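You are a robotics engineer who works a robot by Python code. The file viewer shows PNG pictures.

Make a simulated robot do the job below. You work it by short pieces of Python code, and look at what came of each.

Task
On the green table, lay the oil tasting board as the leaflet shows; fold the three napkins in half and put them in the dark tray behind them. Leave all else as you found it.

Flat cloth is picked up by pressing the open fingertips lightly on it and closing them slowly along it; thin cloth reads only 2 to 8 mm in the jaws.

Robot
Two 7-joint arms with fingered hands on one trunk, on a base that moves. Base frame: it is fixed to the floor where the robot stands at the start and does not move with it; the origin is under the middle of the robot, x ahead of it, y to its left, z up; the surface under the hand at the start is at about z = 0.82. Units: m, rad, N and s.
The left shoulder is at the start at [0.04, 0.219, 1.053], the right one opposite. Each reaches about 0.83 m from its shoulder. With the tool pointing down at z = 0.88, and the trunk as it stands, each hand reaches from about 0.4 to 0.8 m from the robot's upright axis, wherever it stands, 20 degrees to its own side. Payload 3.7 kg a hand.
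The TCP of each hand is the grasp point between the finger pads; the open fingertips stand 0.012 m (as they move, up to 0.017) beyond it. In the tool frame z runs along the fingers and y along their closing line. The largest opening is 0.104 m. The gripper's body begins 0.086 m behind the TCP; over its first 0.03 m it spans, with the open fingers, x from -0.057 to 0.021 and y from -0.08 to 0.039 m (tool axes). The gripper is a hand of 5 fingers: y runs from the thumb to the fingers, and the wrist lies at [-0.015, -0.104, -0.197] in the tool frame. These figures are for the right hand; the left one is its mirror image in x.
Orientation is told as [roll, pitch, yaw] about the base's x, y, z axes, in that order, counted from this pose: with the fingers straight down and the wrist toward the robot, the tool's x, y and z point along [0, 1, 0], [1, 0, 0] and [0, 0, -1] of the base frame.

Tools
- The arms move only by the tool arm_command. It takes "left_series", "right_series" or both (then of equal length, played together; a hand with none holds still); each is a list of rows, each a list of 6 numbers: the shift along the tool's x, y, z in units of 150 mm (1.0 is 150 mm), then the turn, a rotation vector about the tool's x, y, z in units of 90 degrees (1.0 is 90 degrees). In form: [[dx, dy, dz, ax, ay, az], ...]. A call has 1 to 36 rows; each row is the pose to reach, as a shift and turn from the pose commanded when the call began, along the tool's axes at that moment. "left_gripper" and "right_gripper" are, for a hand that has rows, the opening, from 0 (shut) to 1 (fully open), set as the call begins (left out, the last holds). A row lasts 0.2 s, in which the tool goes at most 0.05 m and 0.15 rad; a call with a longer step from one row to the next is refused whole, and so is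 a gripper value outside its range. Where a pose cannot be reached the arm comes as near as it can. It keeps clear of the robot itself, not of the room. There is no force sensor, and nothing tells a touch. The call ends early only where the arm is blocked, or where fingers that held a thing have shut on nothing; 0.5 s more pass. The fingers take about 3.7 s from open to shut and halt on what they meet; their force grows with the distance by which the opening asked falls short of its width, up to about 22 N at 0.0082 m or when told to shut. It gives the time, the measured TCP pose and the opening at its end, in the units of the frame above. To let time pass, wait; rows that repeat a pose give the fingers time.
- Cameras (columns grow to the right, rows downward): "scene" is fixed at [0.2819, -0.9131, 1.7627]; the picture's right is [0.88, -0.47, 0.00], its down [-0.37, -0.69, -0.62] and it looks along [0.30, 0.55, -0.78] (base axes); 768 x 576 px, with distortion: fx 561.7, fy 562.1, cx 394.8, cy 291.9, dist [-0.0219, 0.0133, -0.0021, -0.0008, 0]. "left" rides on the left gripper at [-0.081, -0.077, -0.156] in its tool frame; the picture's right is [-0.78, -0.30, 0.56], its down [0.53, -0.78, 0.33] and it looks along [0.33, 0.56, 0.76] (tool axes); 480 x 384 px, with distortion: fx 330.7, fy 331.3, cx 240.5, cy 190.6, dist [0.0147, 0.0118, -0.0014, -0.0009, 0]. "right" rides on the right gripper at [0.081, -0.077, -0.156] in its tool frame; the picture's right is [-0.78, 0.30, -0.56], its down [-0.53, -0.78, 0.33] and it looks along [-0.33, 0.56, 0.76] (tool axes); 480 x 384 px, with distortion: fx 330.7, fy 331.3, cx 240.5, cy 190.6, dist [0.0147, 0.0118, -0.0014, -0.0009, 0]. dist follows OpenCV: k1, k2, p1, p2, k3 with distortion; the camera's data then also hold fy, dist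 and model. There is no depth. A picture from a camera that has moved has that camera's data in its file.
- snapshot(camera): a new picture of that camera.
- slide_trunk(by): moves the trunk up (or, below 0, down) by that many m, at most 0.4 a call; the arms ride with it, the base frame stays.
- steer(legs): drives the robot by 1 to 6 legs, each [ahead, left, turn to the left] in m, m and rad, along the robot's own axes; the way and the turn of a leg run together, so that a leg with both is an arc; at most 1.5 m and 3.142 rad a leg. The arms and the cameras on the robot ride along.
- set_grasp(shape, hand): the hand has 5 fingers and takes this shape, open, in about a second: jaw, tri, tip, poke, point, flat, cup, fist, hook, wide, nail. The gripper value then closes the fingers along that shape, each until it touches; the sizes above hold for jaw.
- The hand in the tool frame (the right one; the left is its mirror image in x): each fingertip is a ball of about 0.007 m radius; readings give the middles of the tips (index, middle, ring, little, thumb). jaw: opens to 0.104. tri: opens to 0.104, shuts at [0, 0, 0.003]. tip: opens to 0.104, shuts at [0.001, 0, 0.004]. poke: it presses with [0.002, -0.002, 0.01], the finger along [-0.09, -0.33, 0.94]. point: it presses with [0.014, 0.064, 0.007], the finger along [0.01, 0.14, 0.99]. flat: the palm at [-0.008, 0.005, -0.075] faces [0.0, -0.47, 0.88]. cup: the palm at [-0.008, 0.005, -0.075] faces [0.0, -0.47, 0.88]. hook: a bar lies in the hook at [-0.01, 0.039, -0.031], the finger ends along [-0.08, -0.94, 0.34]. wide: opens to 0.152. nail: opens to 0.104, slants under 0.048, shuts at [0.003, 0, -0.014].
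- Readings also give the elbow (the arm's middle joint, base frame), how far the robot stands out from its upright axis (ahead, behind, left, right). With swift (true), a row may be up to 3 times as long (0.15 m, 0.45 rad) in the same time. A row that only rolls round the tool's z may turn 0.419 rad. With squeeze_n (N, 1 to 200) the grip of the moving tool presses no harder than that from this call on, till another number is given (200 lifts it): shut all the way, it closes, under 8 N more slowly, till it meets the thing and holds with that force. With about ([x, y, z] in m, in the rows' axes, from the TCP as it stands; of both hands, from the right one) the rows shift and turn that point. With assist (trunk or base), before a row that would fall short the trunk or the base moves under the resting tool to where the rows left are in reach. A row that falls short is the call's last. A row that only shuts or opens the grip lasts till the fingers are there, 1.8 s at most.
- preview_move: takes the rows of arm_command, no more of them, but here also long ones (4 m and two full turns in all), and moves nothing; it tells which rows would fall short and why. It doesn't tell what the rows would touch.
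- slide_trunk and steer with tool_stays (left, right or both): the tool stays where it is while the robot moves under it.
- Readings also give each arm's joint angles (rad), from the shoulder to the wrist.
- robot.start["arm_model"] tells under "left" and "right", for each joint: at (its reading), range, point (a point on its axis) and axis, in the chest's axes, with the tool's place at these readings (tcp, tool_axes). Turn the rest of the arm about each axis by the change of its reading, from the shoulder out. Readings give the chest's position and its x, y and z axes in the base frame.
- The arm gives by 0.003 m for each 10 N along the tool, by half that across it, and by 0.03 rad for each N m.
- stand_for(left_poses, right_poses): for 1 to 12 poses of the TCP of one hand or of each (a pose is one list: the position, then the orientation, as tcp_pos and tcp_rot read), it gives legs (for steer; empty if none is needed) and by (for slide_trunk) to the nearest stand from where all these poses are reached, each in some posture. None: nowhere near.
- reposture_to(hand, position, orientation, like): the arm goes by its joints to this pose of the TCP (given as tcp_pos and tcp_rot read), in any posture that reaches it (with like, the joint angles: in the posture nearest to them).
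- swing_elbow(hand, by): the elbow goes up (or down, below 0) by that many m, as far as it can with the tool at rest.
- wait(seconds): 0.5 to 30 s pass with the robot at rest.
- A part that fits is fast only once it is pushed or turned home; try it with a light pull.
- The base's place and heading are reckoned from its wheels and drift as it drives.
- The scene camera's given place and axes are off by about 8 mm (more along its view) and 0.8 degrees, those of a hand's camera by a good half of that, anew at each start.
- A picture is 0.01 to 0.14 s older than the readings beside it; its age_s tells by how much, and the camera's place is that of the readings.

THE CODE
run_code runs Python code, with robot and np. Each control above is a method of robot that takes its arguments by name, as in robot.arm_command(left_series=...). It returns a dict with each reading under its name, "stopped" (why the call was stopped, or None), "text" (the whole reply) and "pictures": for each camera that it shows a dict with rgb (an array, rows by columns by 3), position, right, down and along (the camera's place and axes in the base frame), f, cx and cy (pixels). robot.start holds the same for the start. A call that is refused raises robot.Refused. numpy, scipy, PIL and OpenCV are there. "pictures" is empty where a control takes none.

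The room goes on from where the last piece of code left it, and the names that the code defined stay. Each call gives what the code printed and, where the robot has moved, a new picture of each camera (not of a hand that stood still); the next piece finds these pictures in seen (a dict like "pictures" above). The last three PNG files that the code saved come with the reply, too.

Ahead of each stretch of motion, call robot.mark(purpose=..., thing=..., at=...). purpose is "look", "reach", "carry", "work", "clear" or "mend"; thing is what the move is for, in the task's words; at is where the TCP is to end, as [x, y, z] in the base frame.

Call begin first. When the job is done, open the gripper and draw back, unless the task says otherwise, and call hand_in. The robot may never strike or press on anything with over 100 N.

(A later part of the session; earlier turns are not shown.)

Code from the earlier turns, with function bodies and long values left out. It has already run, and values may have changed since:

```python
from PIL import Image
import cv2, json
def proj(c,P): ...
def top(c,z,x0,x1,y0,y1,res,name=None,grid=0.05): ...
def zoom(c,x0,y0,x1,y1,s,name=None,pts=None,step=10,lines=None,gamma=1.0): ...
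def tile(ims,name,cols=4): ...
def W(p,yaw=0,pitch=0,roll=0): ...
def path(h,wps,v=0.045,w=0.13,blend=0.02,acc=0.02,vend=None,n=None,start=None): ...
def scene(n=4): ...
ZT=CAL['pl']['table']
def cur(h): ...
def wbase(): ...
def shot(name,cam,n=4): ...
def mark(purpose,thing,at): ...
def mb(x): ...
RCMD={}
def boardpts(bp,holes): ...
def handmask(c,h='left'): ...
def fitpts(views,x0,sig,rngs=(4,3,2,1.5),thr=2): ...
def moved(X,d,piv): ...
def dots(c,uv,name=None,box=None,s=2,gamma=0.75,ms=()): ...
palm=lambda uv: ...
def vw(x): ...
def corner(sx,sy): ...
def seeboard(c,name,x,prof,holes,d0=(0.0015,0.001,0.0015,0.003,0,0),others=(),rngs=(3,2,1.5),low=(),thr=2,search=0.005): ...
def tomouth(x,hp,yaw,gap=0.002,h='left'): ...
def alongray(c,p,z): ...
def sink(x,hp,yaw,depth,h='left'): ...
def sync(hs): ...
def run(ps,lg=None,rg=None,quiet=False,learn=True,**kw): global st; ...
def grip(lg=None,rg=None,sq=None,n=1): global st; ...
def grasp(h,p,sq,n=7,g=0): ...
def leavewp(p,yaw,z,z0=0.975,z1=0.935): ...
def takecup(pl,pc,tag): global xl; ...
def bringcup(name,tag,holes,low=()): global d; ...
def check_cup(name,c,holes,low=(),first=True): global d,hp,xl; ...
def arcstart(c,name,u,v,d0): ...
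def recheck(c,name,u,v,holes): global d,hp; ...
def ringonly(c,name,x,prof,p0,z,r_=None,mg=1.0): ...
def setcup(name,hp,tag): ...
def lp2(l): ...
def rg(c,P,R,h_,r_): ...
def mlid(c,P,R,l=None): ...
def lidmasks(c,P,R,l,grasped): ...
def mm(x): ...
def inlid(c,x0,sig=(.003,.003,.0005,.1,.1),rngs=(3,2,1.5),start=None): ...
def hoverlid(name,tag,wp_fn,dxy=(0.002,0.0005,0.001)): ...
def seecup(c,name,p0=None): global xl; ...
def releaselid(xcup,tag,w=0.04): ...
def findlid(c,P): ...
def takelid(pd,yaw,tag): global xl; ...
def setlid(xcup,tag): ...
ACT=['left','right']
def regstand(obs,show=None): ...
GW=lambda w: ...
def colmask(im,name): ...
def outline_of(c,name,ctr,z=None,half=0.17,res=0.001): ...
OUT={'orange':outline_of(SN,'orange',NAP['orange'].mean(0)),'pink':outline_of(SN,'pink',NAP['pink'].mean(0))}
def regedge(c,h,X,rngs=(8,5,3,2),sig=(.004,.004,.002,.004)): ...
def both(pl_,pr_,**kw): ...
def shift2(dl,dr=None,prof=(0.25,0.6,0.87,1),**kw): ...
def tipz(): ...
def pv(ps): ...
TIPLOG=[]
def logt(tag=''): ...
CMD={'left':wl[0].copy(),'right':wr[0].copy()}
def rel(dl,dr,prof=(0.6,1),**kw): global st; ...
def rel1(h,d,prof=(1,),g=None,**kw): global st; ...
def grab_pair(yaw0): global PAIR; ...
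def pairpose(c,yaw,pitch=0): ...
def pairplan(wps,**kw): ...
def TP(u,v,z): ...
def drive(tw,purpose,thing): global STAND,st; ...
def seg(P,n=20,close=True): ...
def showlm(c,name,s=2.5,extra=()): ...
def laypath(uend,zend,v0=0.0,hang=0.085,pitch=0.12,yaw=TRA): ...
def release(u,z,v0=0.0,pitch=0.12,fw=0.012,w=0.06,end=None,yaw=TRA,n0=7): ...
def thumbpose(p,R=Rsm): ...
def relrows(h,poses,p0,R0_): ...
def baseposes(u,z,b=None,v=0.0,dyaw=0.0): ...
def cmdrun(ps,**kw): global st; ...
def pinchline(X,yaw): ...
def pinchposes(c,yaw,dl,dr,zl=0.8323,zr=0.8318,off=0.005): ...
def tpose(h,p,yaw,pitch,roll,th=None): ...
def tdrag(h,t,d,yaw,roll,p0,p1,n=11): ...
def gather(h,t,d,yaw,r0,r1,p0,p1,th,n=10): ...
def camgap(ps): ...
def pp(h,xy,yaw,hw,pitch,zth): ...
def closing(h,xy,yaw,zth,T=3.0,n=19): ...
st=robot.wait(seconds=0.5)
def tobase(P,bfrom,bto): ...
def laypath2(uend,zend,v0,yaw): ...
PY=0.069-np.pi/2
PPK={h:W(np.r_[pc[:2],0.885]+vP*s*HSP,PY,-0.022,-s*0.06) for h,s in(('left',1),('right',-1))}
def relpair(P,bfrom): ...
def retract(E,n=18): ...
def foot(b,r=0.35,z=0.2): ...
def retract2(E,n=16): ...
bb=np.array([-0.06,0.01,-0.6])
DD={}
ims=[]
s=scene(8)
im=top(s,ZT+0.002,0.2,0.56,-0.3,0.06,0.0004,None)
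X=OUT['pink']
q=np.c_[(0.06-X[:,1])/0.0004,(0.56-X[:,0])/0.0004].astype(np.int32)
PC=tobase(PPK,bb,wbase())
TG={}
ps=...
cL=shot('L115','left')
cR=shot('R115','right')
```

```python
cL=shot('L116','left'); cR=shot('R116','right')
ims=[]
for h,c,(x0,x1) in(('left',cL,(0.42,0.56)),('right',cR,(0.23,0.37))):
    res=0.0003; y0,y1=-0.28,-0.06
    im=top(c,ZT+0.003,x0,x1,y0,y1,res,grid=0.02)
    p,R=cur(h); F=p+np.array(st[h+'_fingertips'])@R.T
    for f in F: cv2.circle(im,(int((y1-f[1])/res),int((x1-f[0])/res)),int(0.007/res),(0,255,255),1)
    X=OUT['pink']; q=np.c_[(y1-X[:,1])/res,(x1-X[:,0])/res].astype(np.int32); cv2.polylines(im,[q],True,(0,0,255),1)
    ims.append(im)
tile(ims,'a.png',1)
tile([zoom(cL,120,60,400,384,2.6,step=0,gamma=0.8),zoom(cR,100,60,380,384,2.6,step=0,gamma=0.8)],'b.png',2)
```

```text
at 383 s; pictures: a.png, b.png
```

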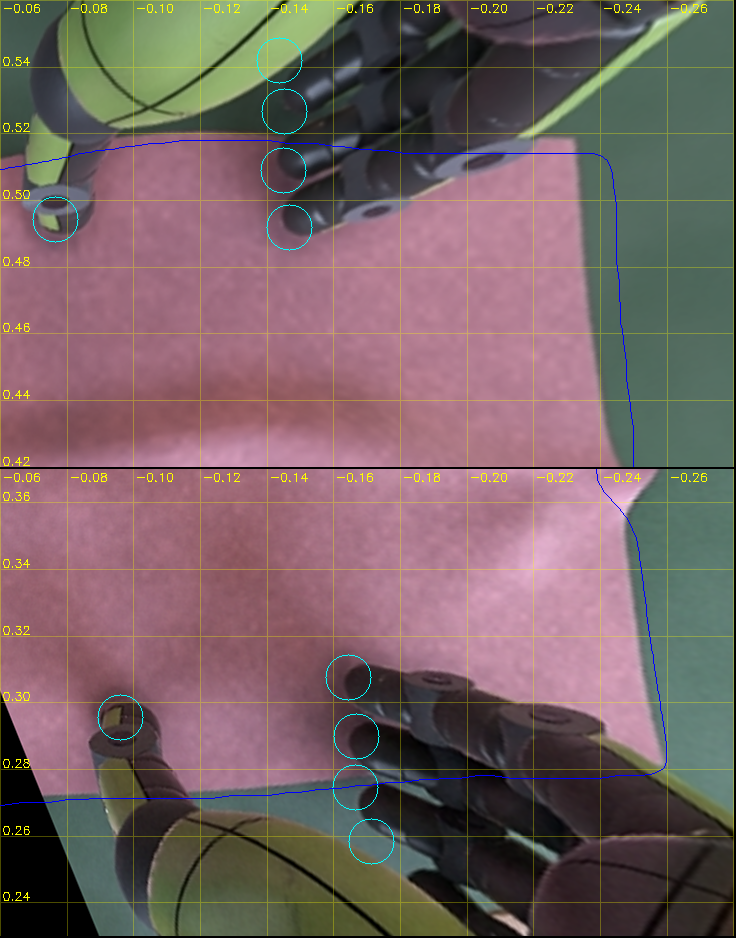

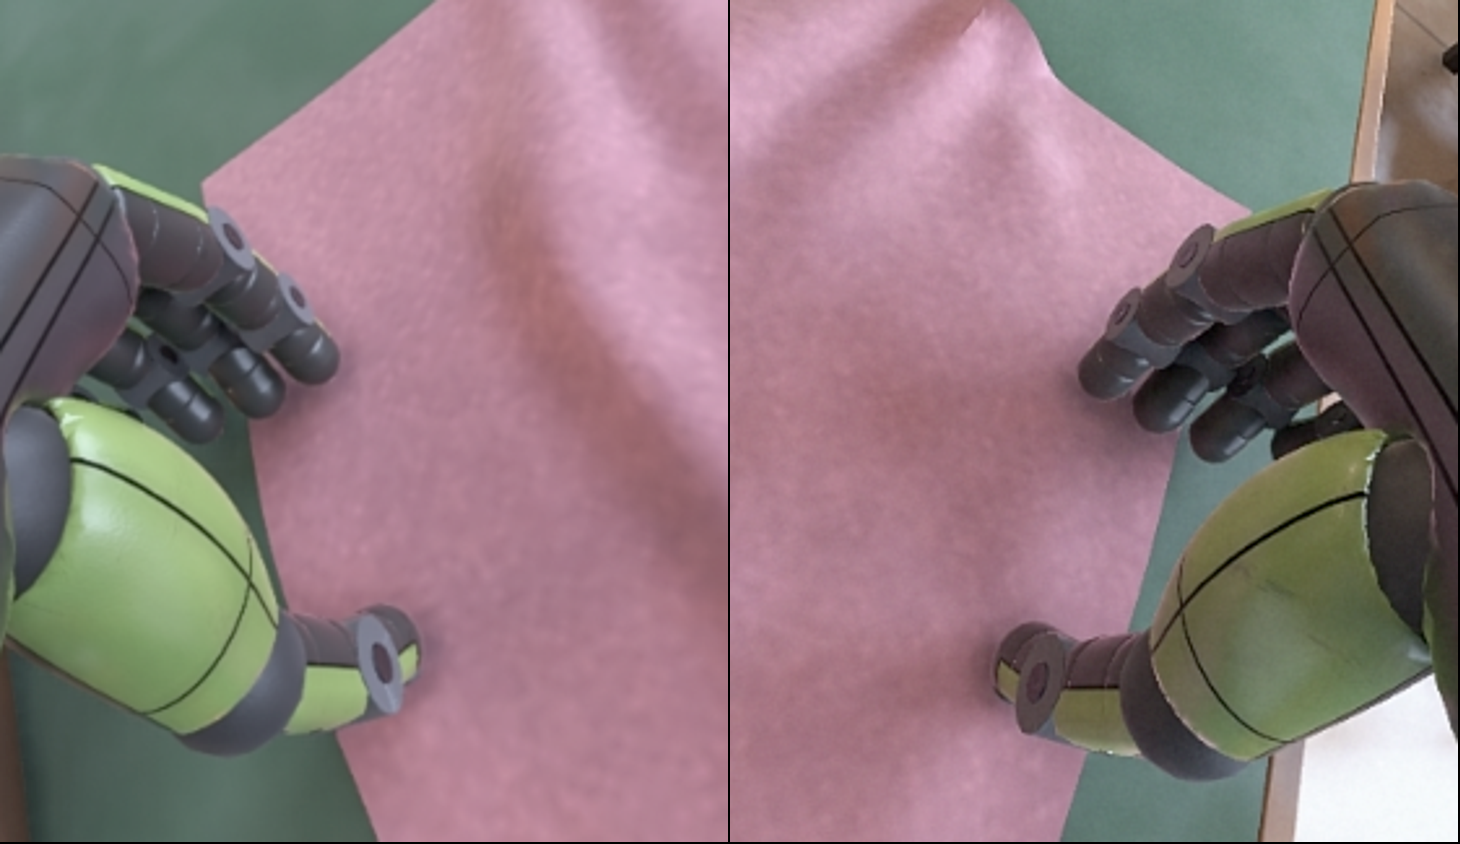

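```python
ps={}
for h,ex in(('left',0.0),('right',0.0006)):
    ps[h]=[(CMD[h]+[0,0,-ex-0.0008*(k+1)/13],RCMD[h]) for k in range(13)]
mark('work','pink napkin',ps['left'][-1][0])
cmdrun(ps,left_gripper=0.0,right_gripper=0.0,squeeze_n=12); logt('shut')
cL=shot('L117','left'); cR=shot('R117','right'); s=scene()
tile([zoom(cL,0,0,480,384,1.6,step=0,gamma=0.8),zoom(cR,0,0,480,384,1.6,step=0,gamma=0.8)],'b.png',2)
zoom(s,160,210,360,380,4.5,'a.png',step=50)
```

```text
left miss mm [ 2.4 -1.4  1.5] [-0.005  0.001  0.001]
  right miss mm [0.6 0.9 1.7] [-0.     0.002 -0.008]
t 388.2 stopped None base [-0.0579, -0.0032, -0.596] chest z 1.1775
  left [ 0.495  -0.1127  0.834 ] [-0.057 -0.027 -1.48 ] w 0.0 q [1.082, 0.939, -1.344, 1.548, 1.592, -0.773, -0.407] el [0.3861, 0.256, 1.0868]
  right [ 0.2981 -0.1303  0.8326] [ 0.053 -0.022 -1.488] w 0.004 q [1.225, -0.227, -1.765, 1.51, -2.262, 2.012, -0.506] el [0.138, -0.292, 1.071]
shut left w 0.0 tcp [ 0.495  -0.1127  0.834 ] y [-0.0031 -0.0009 -0.0004 -0.0122] z [ 0.002   0.0032 -0.0005  0.0012] over table mm [7.  4.8 7.5 7.2]
shut right w 0.004 tcp [ 0.2981 -0.1303  0.8326] y [ 0.0022  0.0138  0.0023 -0.0083] z [0.0038 0.002  0.     0.0019] over table mm [3.9 5.  5.9 5.1]
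at 388 s; pictures: scene, right, left, b.png, a.png
```

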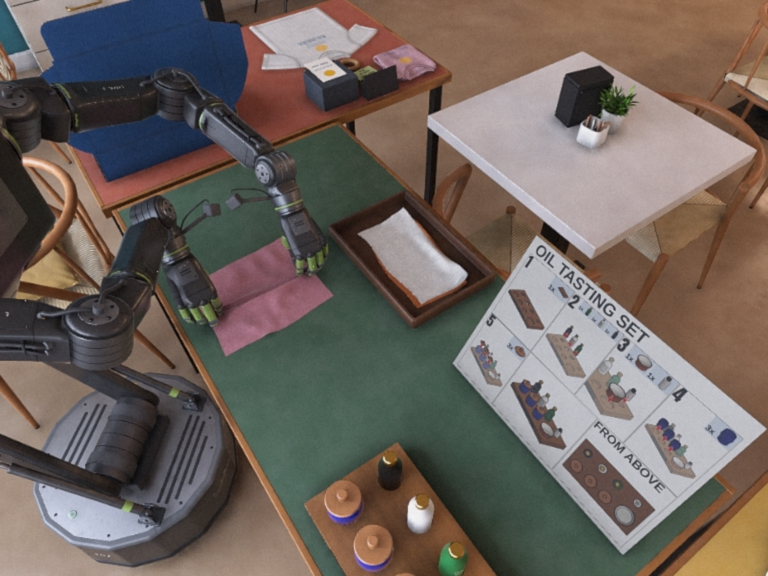

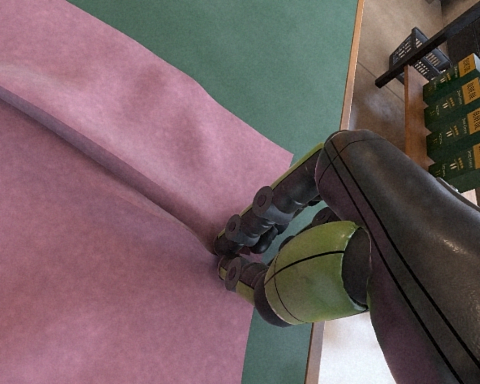

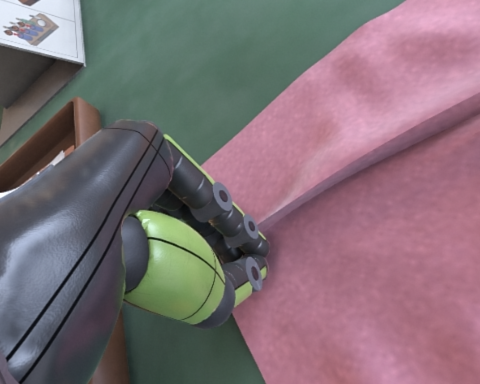

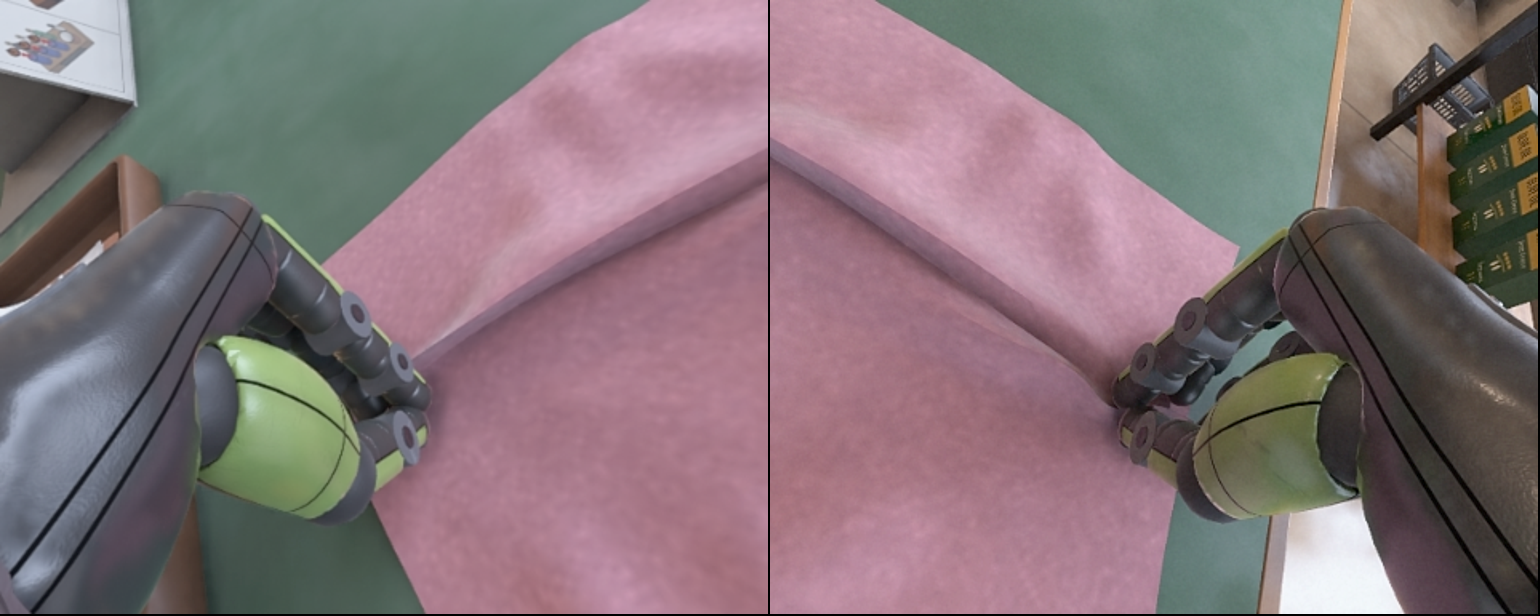

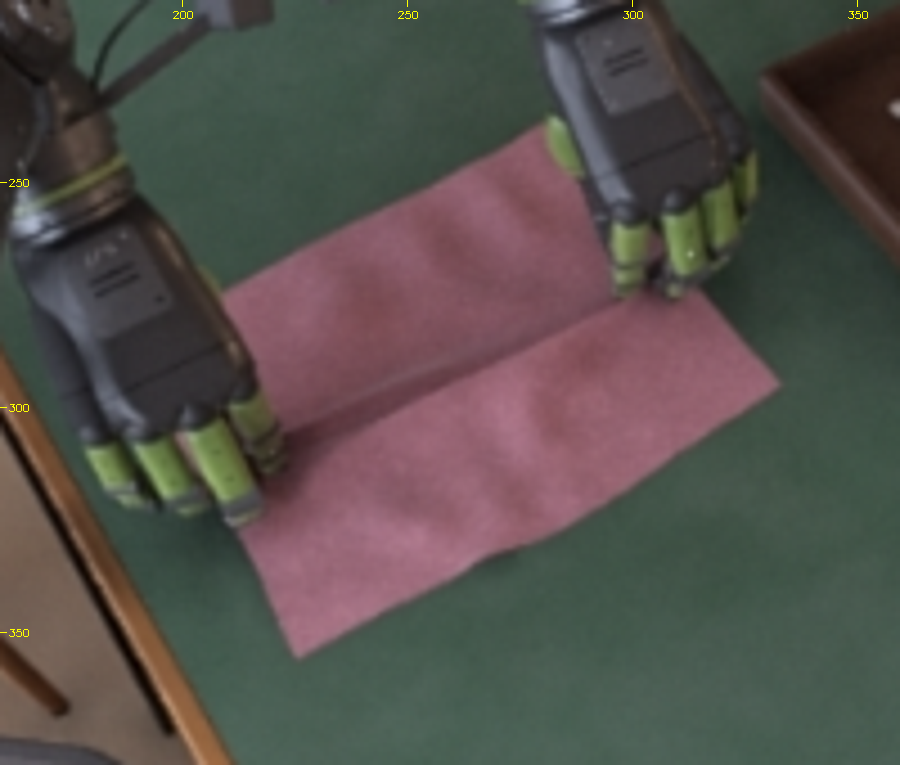

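```python
cL=shot('L117','left',8); cR=shot('R117','right',8)
tile([zoom(cL,190,170,340,320,5,step=0,gamma=0.6),zoom(cR,150,180,300,330,5,step=0,gamma=0.6)],'b.png',2)
tile([top(cL,ZT+0.003,0.24,0.54,-0.26,0.0,0.0004),top(cR,ZT+0.003,0.24,0.54,-0.26,0.0,0.0004)],'c.png',2)
s=scene(8); top(s,ZT+0.003,0.22,0.56,-0.28,0.04,0.0004,'a.png')
print(st['left_fingertips'],st['right_fingertips'])
for t in TIPLOG[-40:]:
    if t[2] in('shut','closed','lift','pinch') or t[3]<0.01: print(t[0],t[1],t[2],t[3],t[4].round(4),t[5][[0,1,2,4],1])
```

```text
[[-0.0066, -0.0031, 0.002], [0.0107, -0.0009, 0.0032], [0.0285, -0.0004, -0.0005], [0.0428, 0.0018, -0.0119], [-0.0004, -0.0122, 0.0012]] [[0.0079, 0.0022, 0.0038], [-0.0102, 0.0138, 0.002], [-0.0268, 0.0023, 0.0], [-0.0431, 0.0035, -0.0128], [-0.0011, -0.0083, 0.0019]]
319.4 right astride 0.0022 [ 0.4551 -0.216   0.8647] [-0.0062 -0.0053 -0.0002 -0.0189]
321.7 left shut 0.0 [ 0.424  -0.0187  0.8349] [ 0.0013  0.0011  0.0004 -0.0126]
321.7 right shut 0.0022 [ 0.455  -0.2159  0.865 ] [-0.0062 -0.0053 -0.0005 -0.0189]
323.5 left lift 0.0 [ 0.4235 -0.0164  0.8683] [ 0.0013 -0.0002  0.0004 -0.0131]
323.5 right lift 0.0022 [ 0.455  -0.2157  0.8651] [-0.0062 -0.0053  0.0004 -0.0189]
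345.0 left shut 0.0 [ 0.3883 -0.026   0.8328] [-0.0017 -0.0027  0.0004 -0.0099]
345.0 right shut 0.0 [ 0.4062 -0.2227  0.8334] [-0.0016 -0.0031  0.0002 -0.0099]
356.7 left shut 0.0007 [0.331  0.2476 0.8343] [-0.0011 -0.0017  0.     -0.0152]
356.7 right shut 0.0014 [0.3492 0.0497 0.8345] [ 0.      0.0004  0.     -0.0142]
358.4 left lift 0.0004 [0.3306 0.2482 0.8718] [-0.0011 -0.0017  0.     -0.0152]
358.4 right lift 0.0 [0.3492 0.0496 0.8723] [ 0.0006 -0.0015  0.     -0.014 ]
361.9 left up 0.0004 [0.2867 0.1679 0.9954] [-0.0011 -0.0017  0.     -0.0152]
361.9 right up 0.0 [ 0.3902 -0.0028  0.9953] [ 0.0006 -0.0011  0.     -0.014 ]
370.4 left laid 0.0004 [ 0.7699 -0.0906  0.8576] [-0.0011 -0.0017  0.     -0.0152]
370.4 right laid 0.0 [ 0.7882 -0.2886  0.8579] [ 0.0006 -0.0011  0.     -0.014 ]
388.2 left shut 0.0 [ 0.495  -0.1127  0.834 ] [-0.0031 -0.0009 -0.0004 -0.0122]
388.2 right shut 0.004 [ 0.2981 -0.1303  0.8326] [ 0.0022  0.0138  0.0023 -0.0083]
at 388 s; pictures: b.png, c.png, a.png
```

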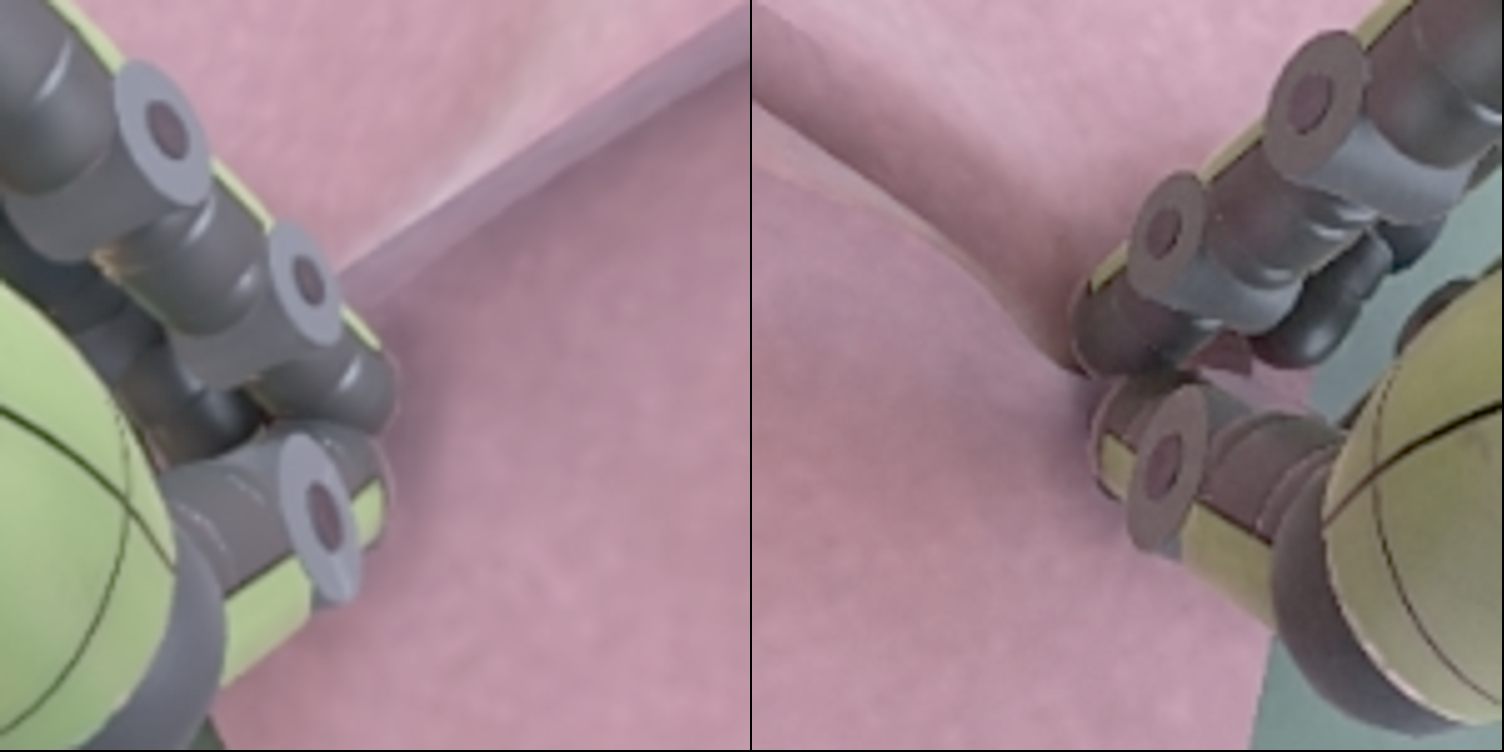

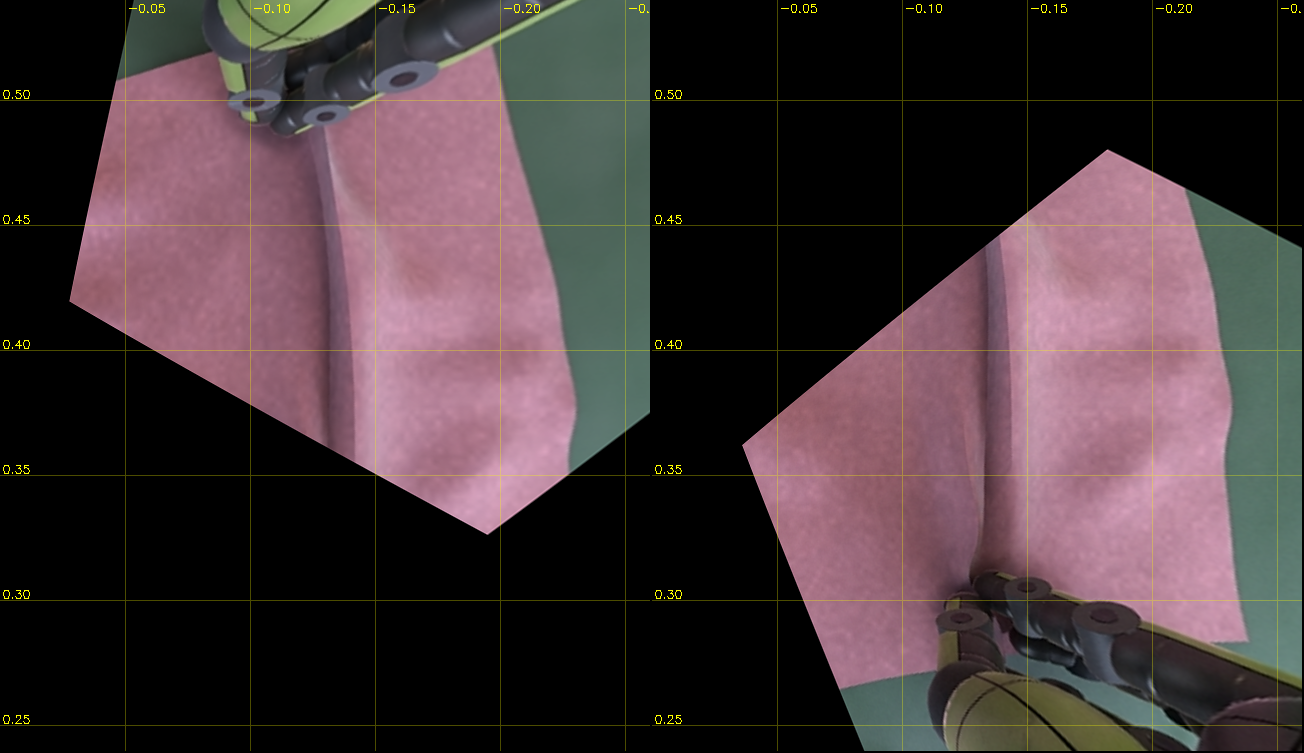

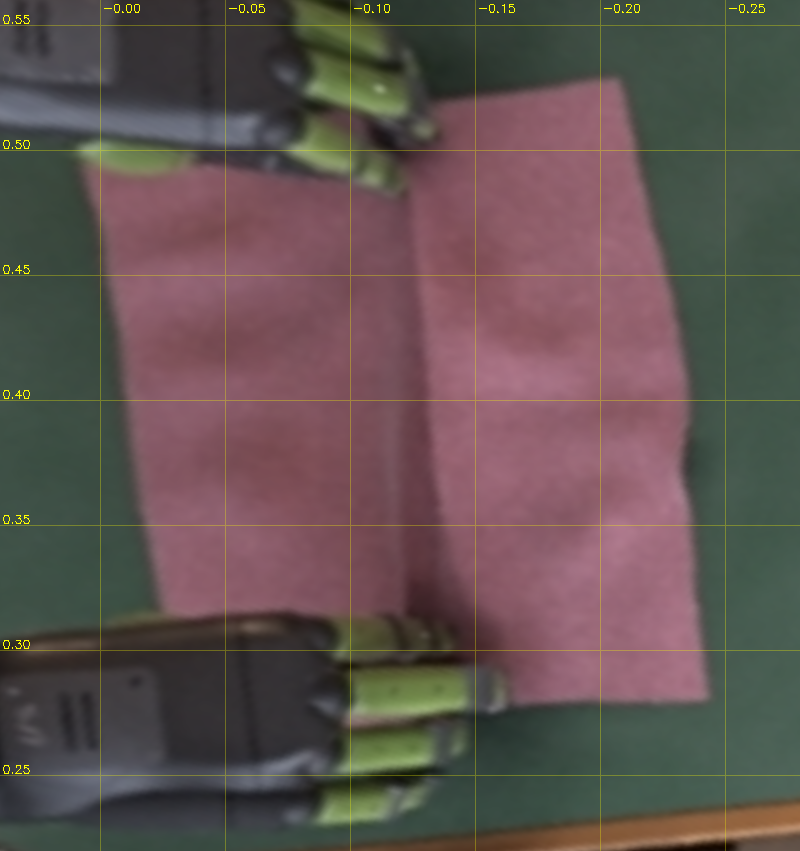

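```python
ps={h:[(CMD[h]+[0,0,z],RCMD[h]) for z in(0.002,0.006,0.012,0.019,0.025,0.028)] for h in ACT}
mark('work','pink napkin',ps['left'][-1][0])
cmdrun(ps); logt('lift')
cL=shot('L118','left'); cR=shot('R118','right'); s=scene()
tile([zoom(cL,0,0,480,384,1.6,step=0,gamma=0.8),zoom(cR,0,0,480,384,1.6,step=0,gamma=0.8)],'b.png',2)
zoom(s,160,210,360,380,4.5,'a.png',step=50)
```

```text
left miss mm [ 2.2 -0.6 -0.4] [-0.002  0.002  0.002]
  right miss mm [0.8 0.  0.6] [-0.001  0.002 -0.008]
t 390.3 stopped None base [-0.0579, -0.0032, -0.596] chest z 1.1765
  left [ 0.4947 -0.1119  0.8601] [-0.058 -0.024 -1.479] w 0.0 q [1.127, 0.962, -1.33, 1.592, 1.593, -0.824, -0.365] el [0.3869, 0.2599, 1.0972]
  right [ 0.2983 -0.1312  0.8595] [ 0.053 -0.023 -1.489] w 0.0022 q [1.328, -0.23, -1.766, 1.557, -2.147, 2.014, -0.464] el [0.147, -0.2969, 1.1]
lift left w 0.0 tcp [ 0.4947 -0.1119  0.8601] y [-0.0031 -0.0013 -0.0004 -0.0118] z [ 0.002   0.0029 -0.0005  0.001 ] over table mm [33.1 31.2 33.6 33.5]
lift right w 0.0022 tcp [ 0.2983 -0.1312  0.8595] y [ 0.0022  0.0127  0.0014 -0.0033] z [0.0038 0.0016 0.0006 0.0006] over table mm [30.8 32.3 32.2 33.3]
at 390 s; pictures: scene, right, left, b.png, a.png
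```

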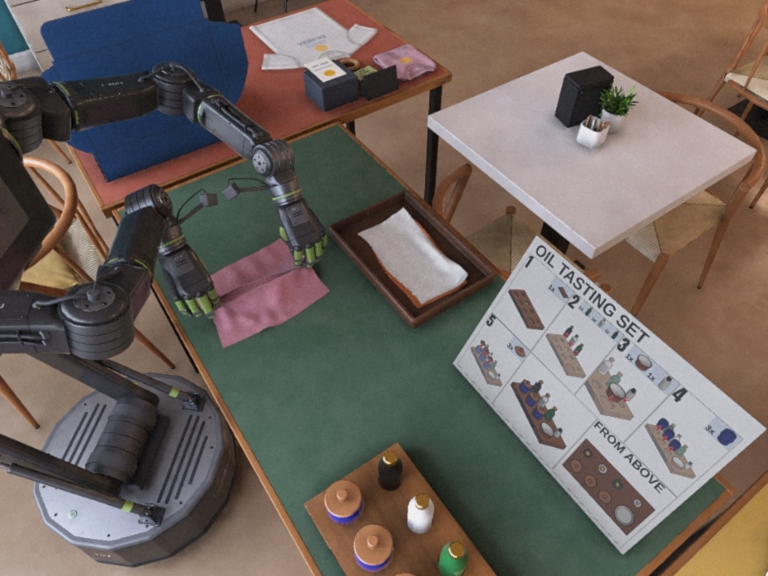

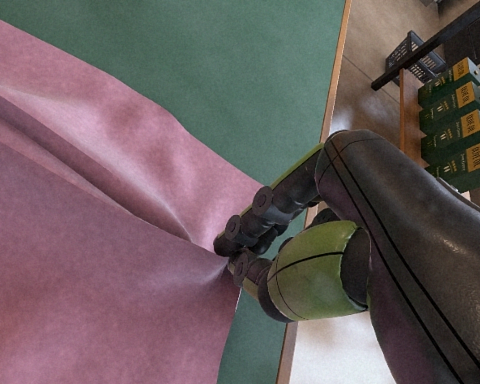

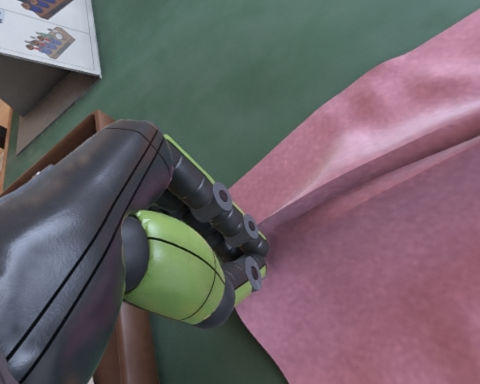

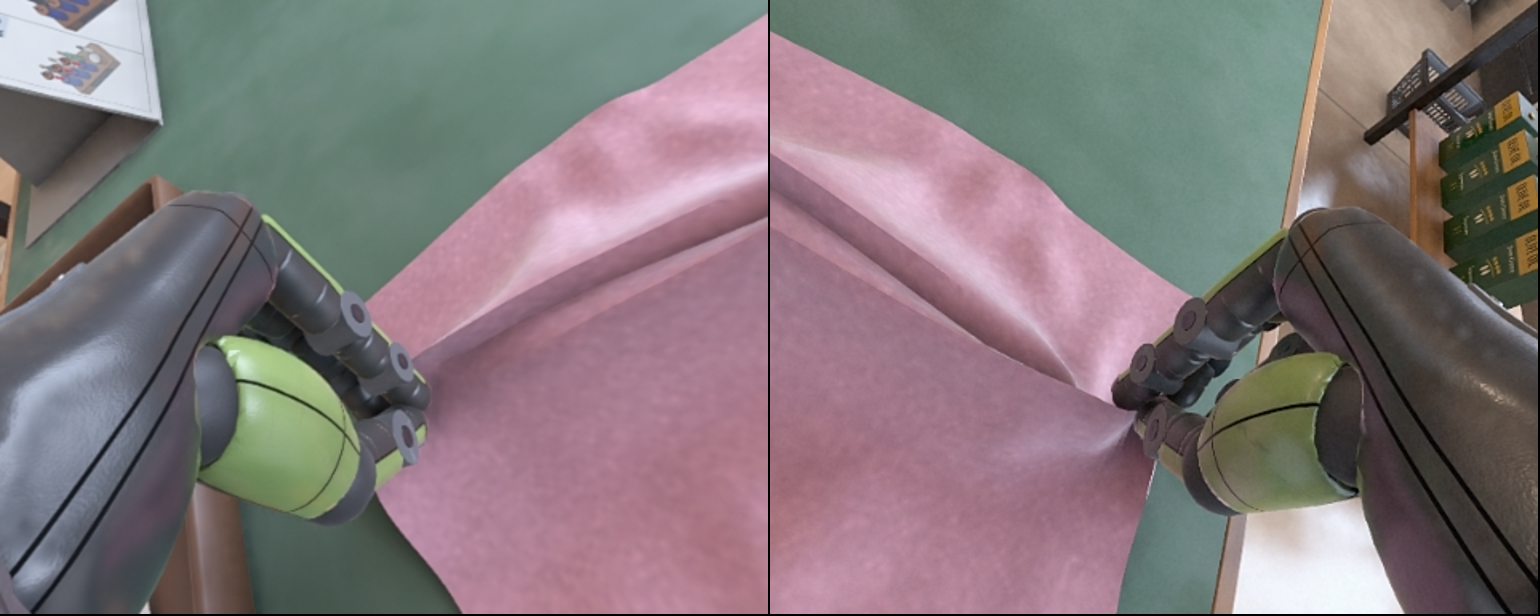

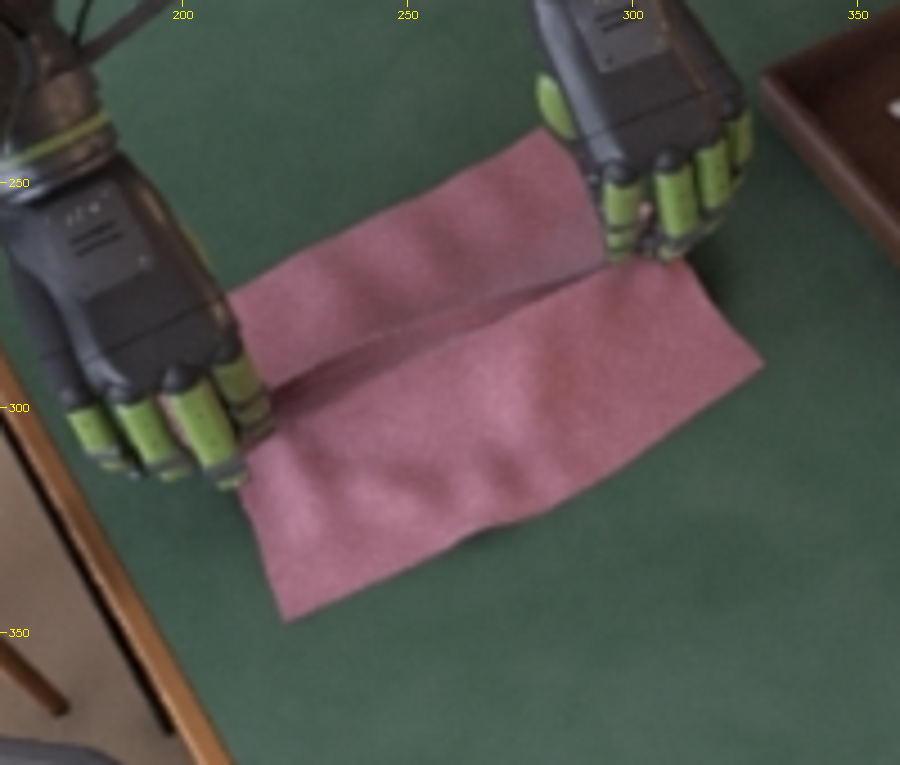

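```python
s=scene(8); cL=shot('L118','left',8); cR=shot('R118','right',8)
tile([top(s,ZT+0.002,0.22,0.56,-0.27,0.03,0.0005),top(cL,ZT+0.002,0.22,0.56,-0.27,0.03,0.0005),top(cR,ZT+0.002,0.22,0.56,-0.27,0.03,0.0005)],'a.png',3)
tile([zoom(cL,190,170,340,320,5,step=0,gamma=0.6),zoom(cR,150,180,300,330,5,step=0,gamma=0.6)],'b.png',2)
pts=[]
for h in ACT:
    p,R=cur(h); pts+=list(proj(s,p+np.array(st[h+'_fingertips'])@R.T))
tile([zoom(s,175,275,245,345,10,step=0,gamma=0.7,pts=pts),zoom(s,275,230,345,300,10,step=0,gamma=0.7,pts=pts)],'c.png',2)
print(st['left_fingertips'],st['right_fingertips'])
```

```text
[[-0.0066, -0.0031, 0.002], [0.0116, -0.0013, 0.0029], [0.0285, -0.0004, -0.0005], [0.0428, 0.0018, -0.0119], [0.0, -0.0118, 0.001]] [[0.0079, 0.0022, 0.0038], [-0.0114, 0.0127, 0.0016], [-0.0265, 0.0014, 0.0006], [-0.0431, 0.0035, -0.0128], [-0.0031, -0.0033, 0.0006]]
at 390 s; pictures: a.png, b.png, c.png
```

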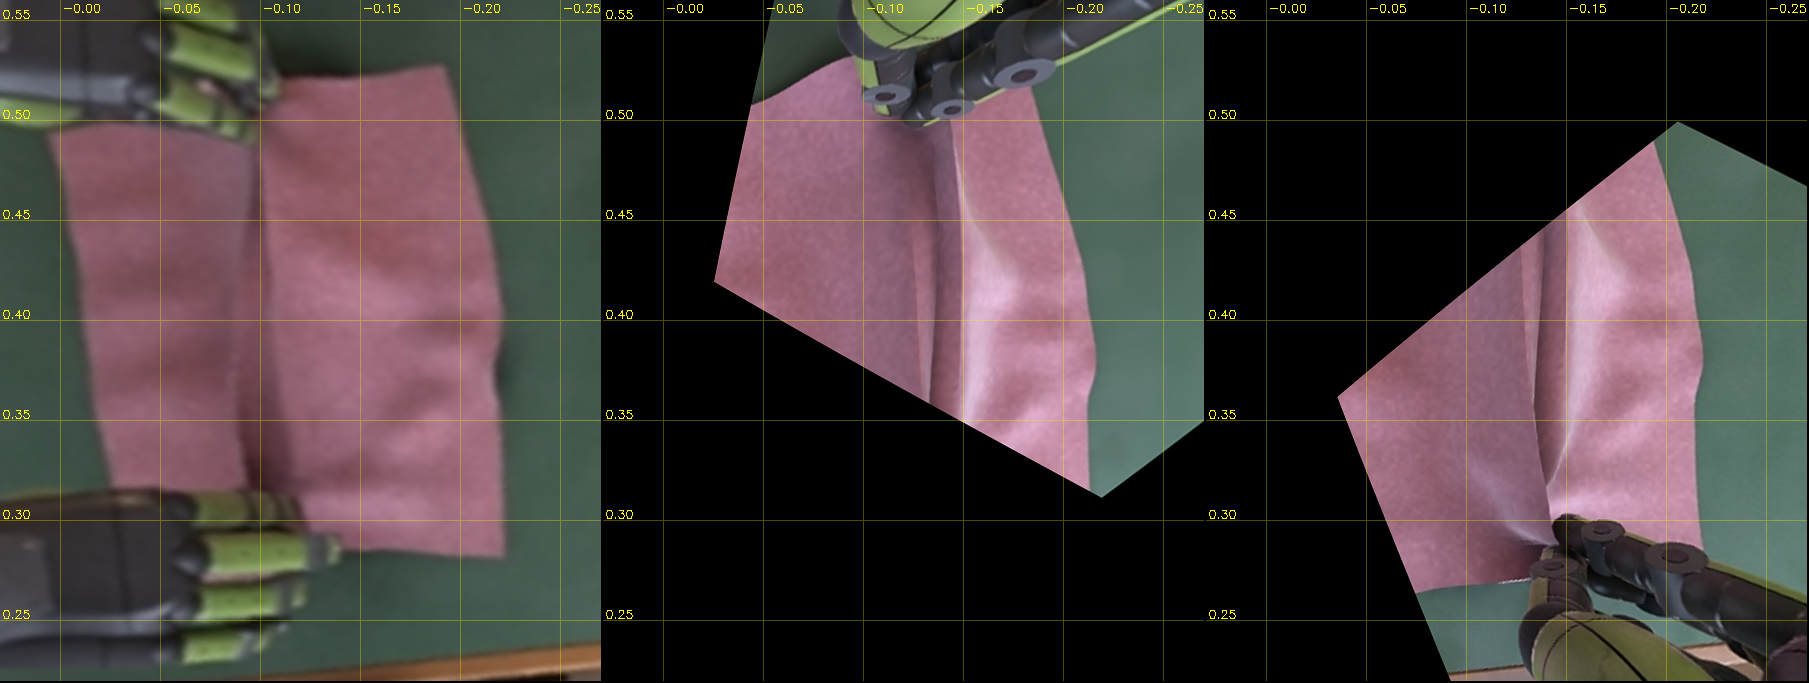

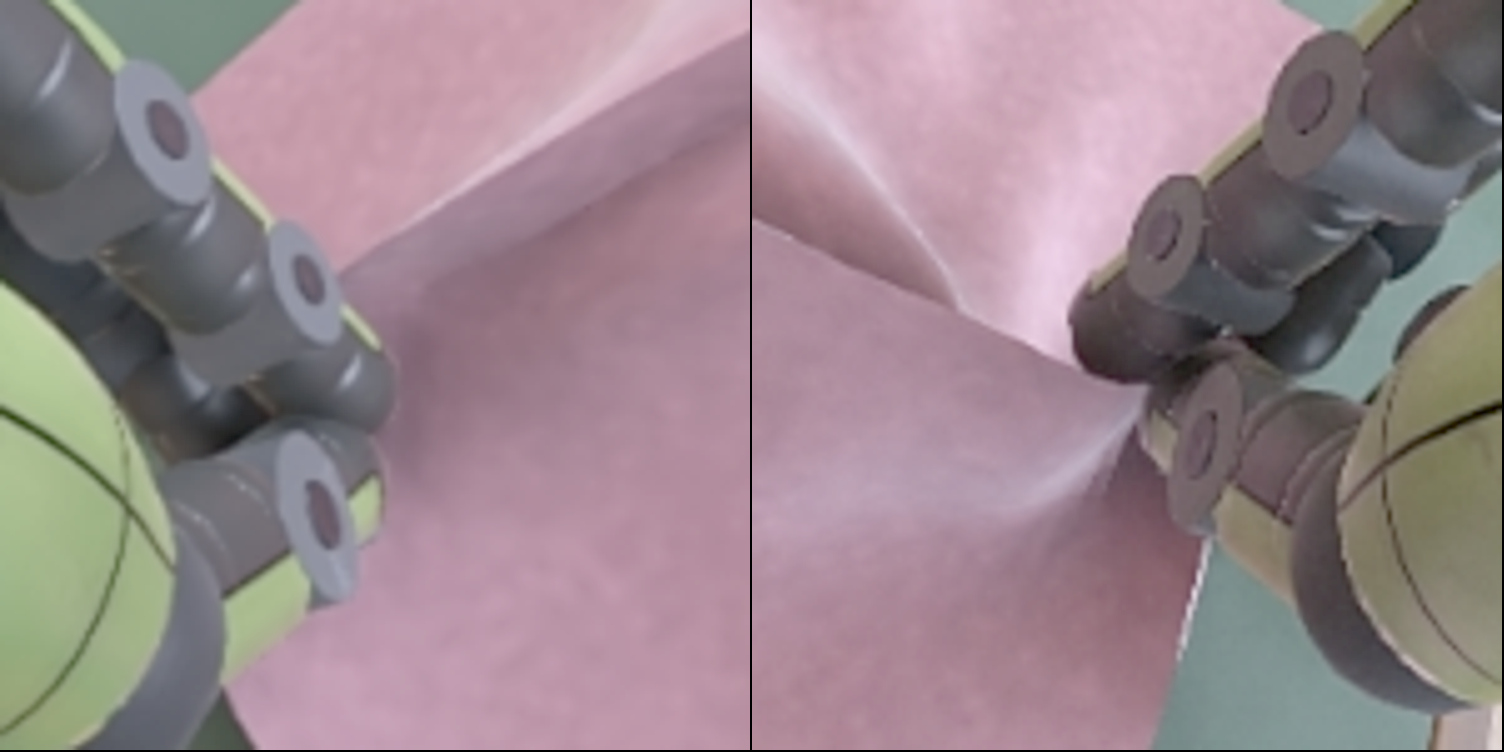

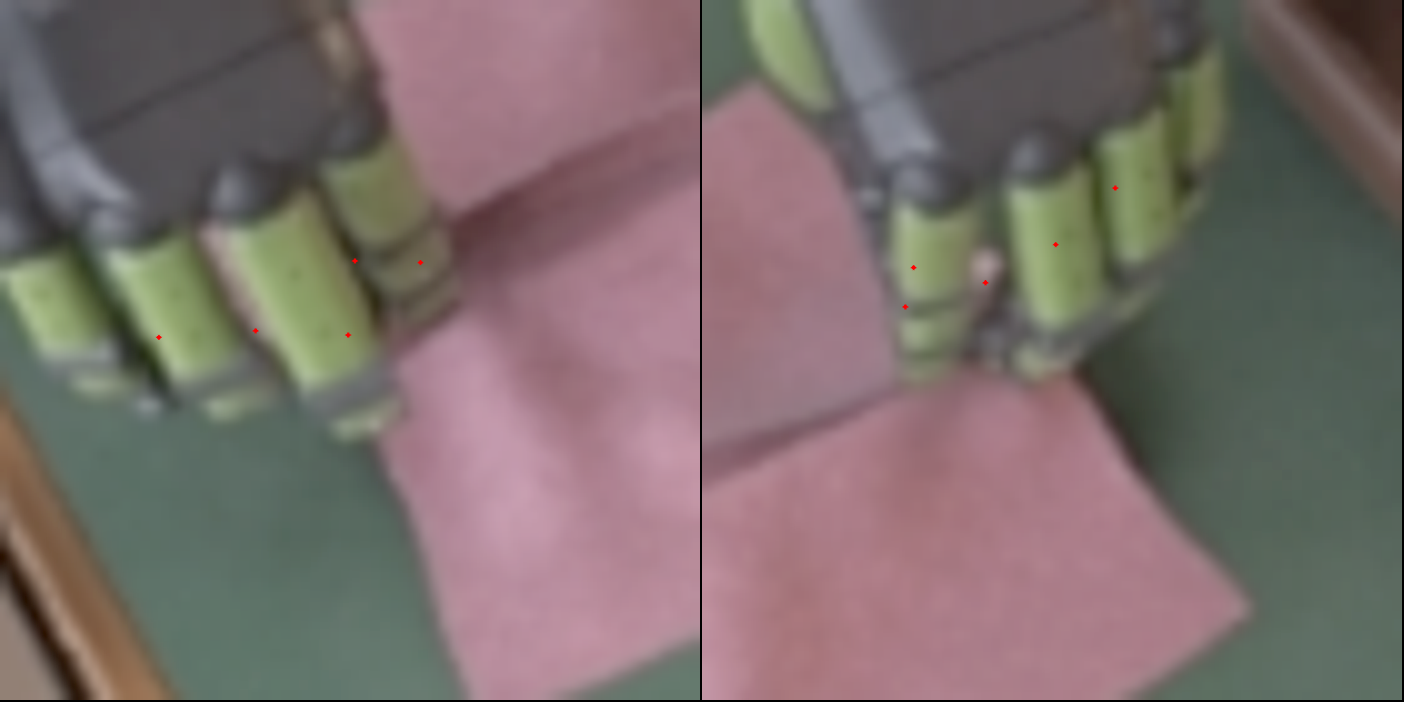

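```python
h='left'; p0=CMD[h].copy()
ps={h:[(p0+np.array([-0.004,0.022,0])*a+[0,0,-0.013*b],RCMD[h]) for a,b in((0.1,0.05),(0.33,0.25),(0.62,0.55),(0.87,0.85),(1,1))]}
print(camgap({'left':ps['left'],'right':[(CMD['right'],RCMD['right'])]*5}))
mark('mend','pink napkin',ps['left'][-1][0])
cmdrun(ps); logt('roll')
cL=shot('L119','left',6); cR=shot('R119','right',6); s=scene(6)
tile([zoom(cL,0,0,480,384,1.6,step=0,gamma=0.8),zoom(cR,0,0,480,384,1.6,step=0,gamma=0.8)],'b.png',2)
zoom(s,160,210,360,380,4.5,'a.png',step=50)
tile([top(s,ZT+0.002,0.22,0.56,-0.27,0.03,0.0005),top(cL,ZT+0.002,0.22,0.56,-0.27,0.03,0.0005),top(cR,ZT+0.002,0.22,0.56,-0.27,0.03,0.0005)],'c.png',3)
```

```text
0.05147481483114492
  left miss mm [ 2.  -0.9 -0.5] [-0.003  0.002  0.001]
t 391.7 stopped None base [-0.0579, -0.0032, -0.596] chest z 1.1765
  left [ 0.4906 -0.0901  0.847 ] [-0.057 -0.025 -1.479] w 0.0 q [1.082, 1.018, -1.326, 1.627, 1.606, -0.791, -0.401] el [0.3799, 0.278, 1.095]
  right [ 0.2983 -0.1312  0.8594] [ 0.052 -0.023 -1.489] w 0.0022 q [1.328, -0.229, -1.766, 1.557, -2.147, 2.014, -0.466] el [0.1461, -0.297, 1.1]
roll left w 0.0 tcp [ 0.4906 -0.0901  0.847 ] y [-0.0031 -0.0013 -0.0004 -0.0118] z [ 0.002   0.0029 -0.0005  0.001 ] over table mm [20.  18.1 20.5 20.4]
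roll right w 0.0022 tcp [ 0.2983 -0.1312  0.8594] y [ 0.0022  0.0127  0.0014 -0.0022] z [ 0.0038  0.0016  0.0006 -0.0002] over table mm [30.7 32.2 32.1 34. ]
at 392 s; pictures: scene, left, b.png, a.png, c.png
```

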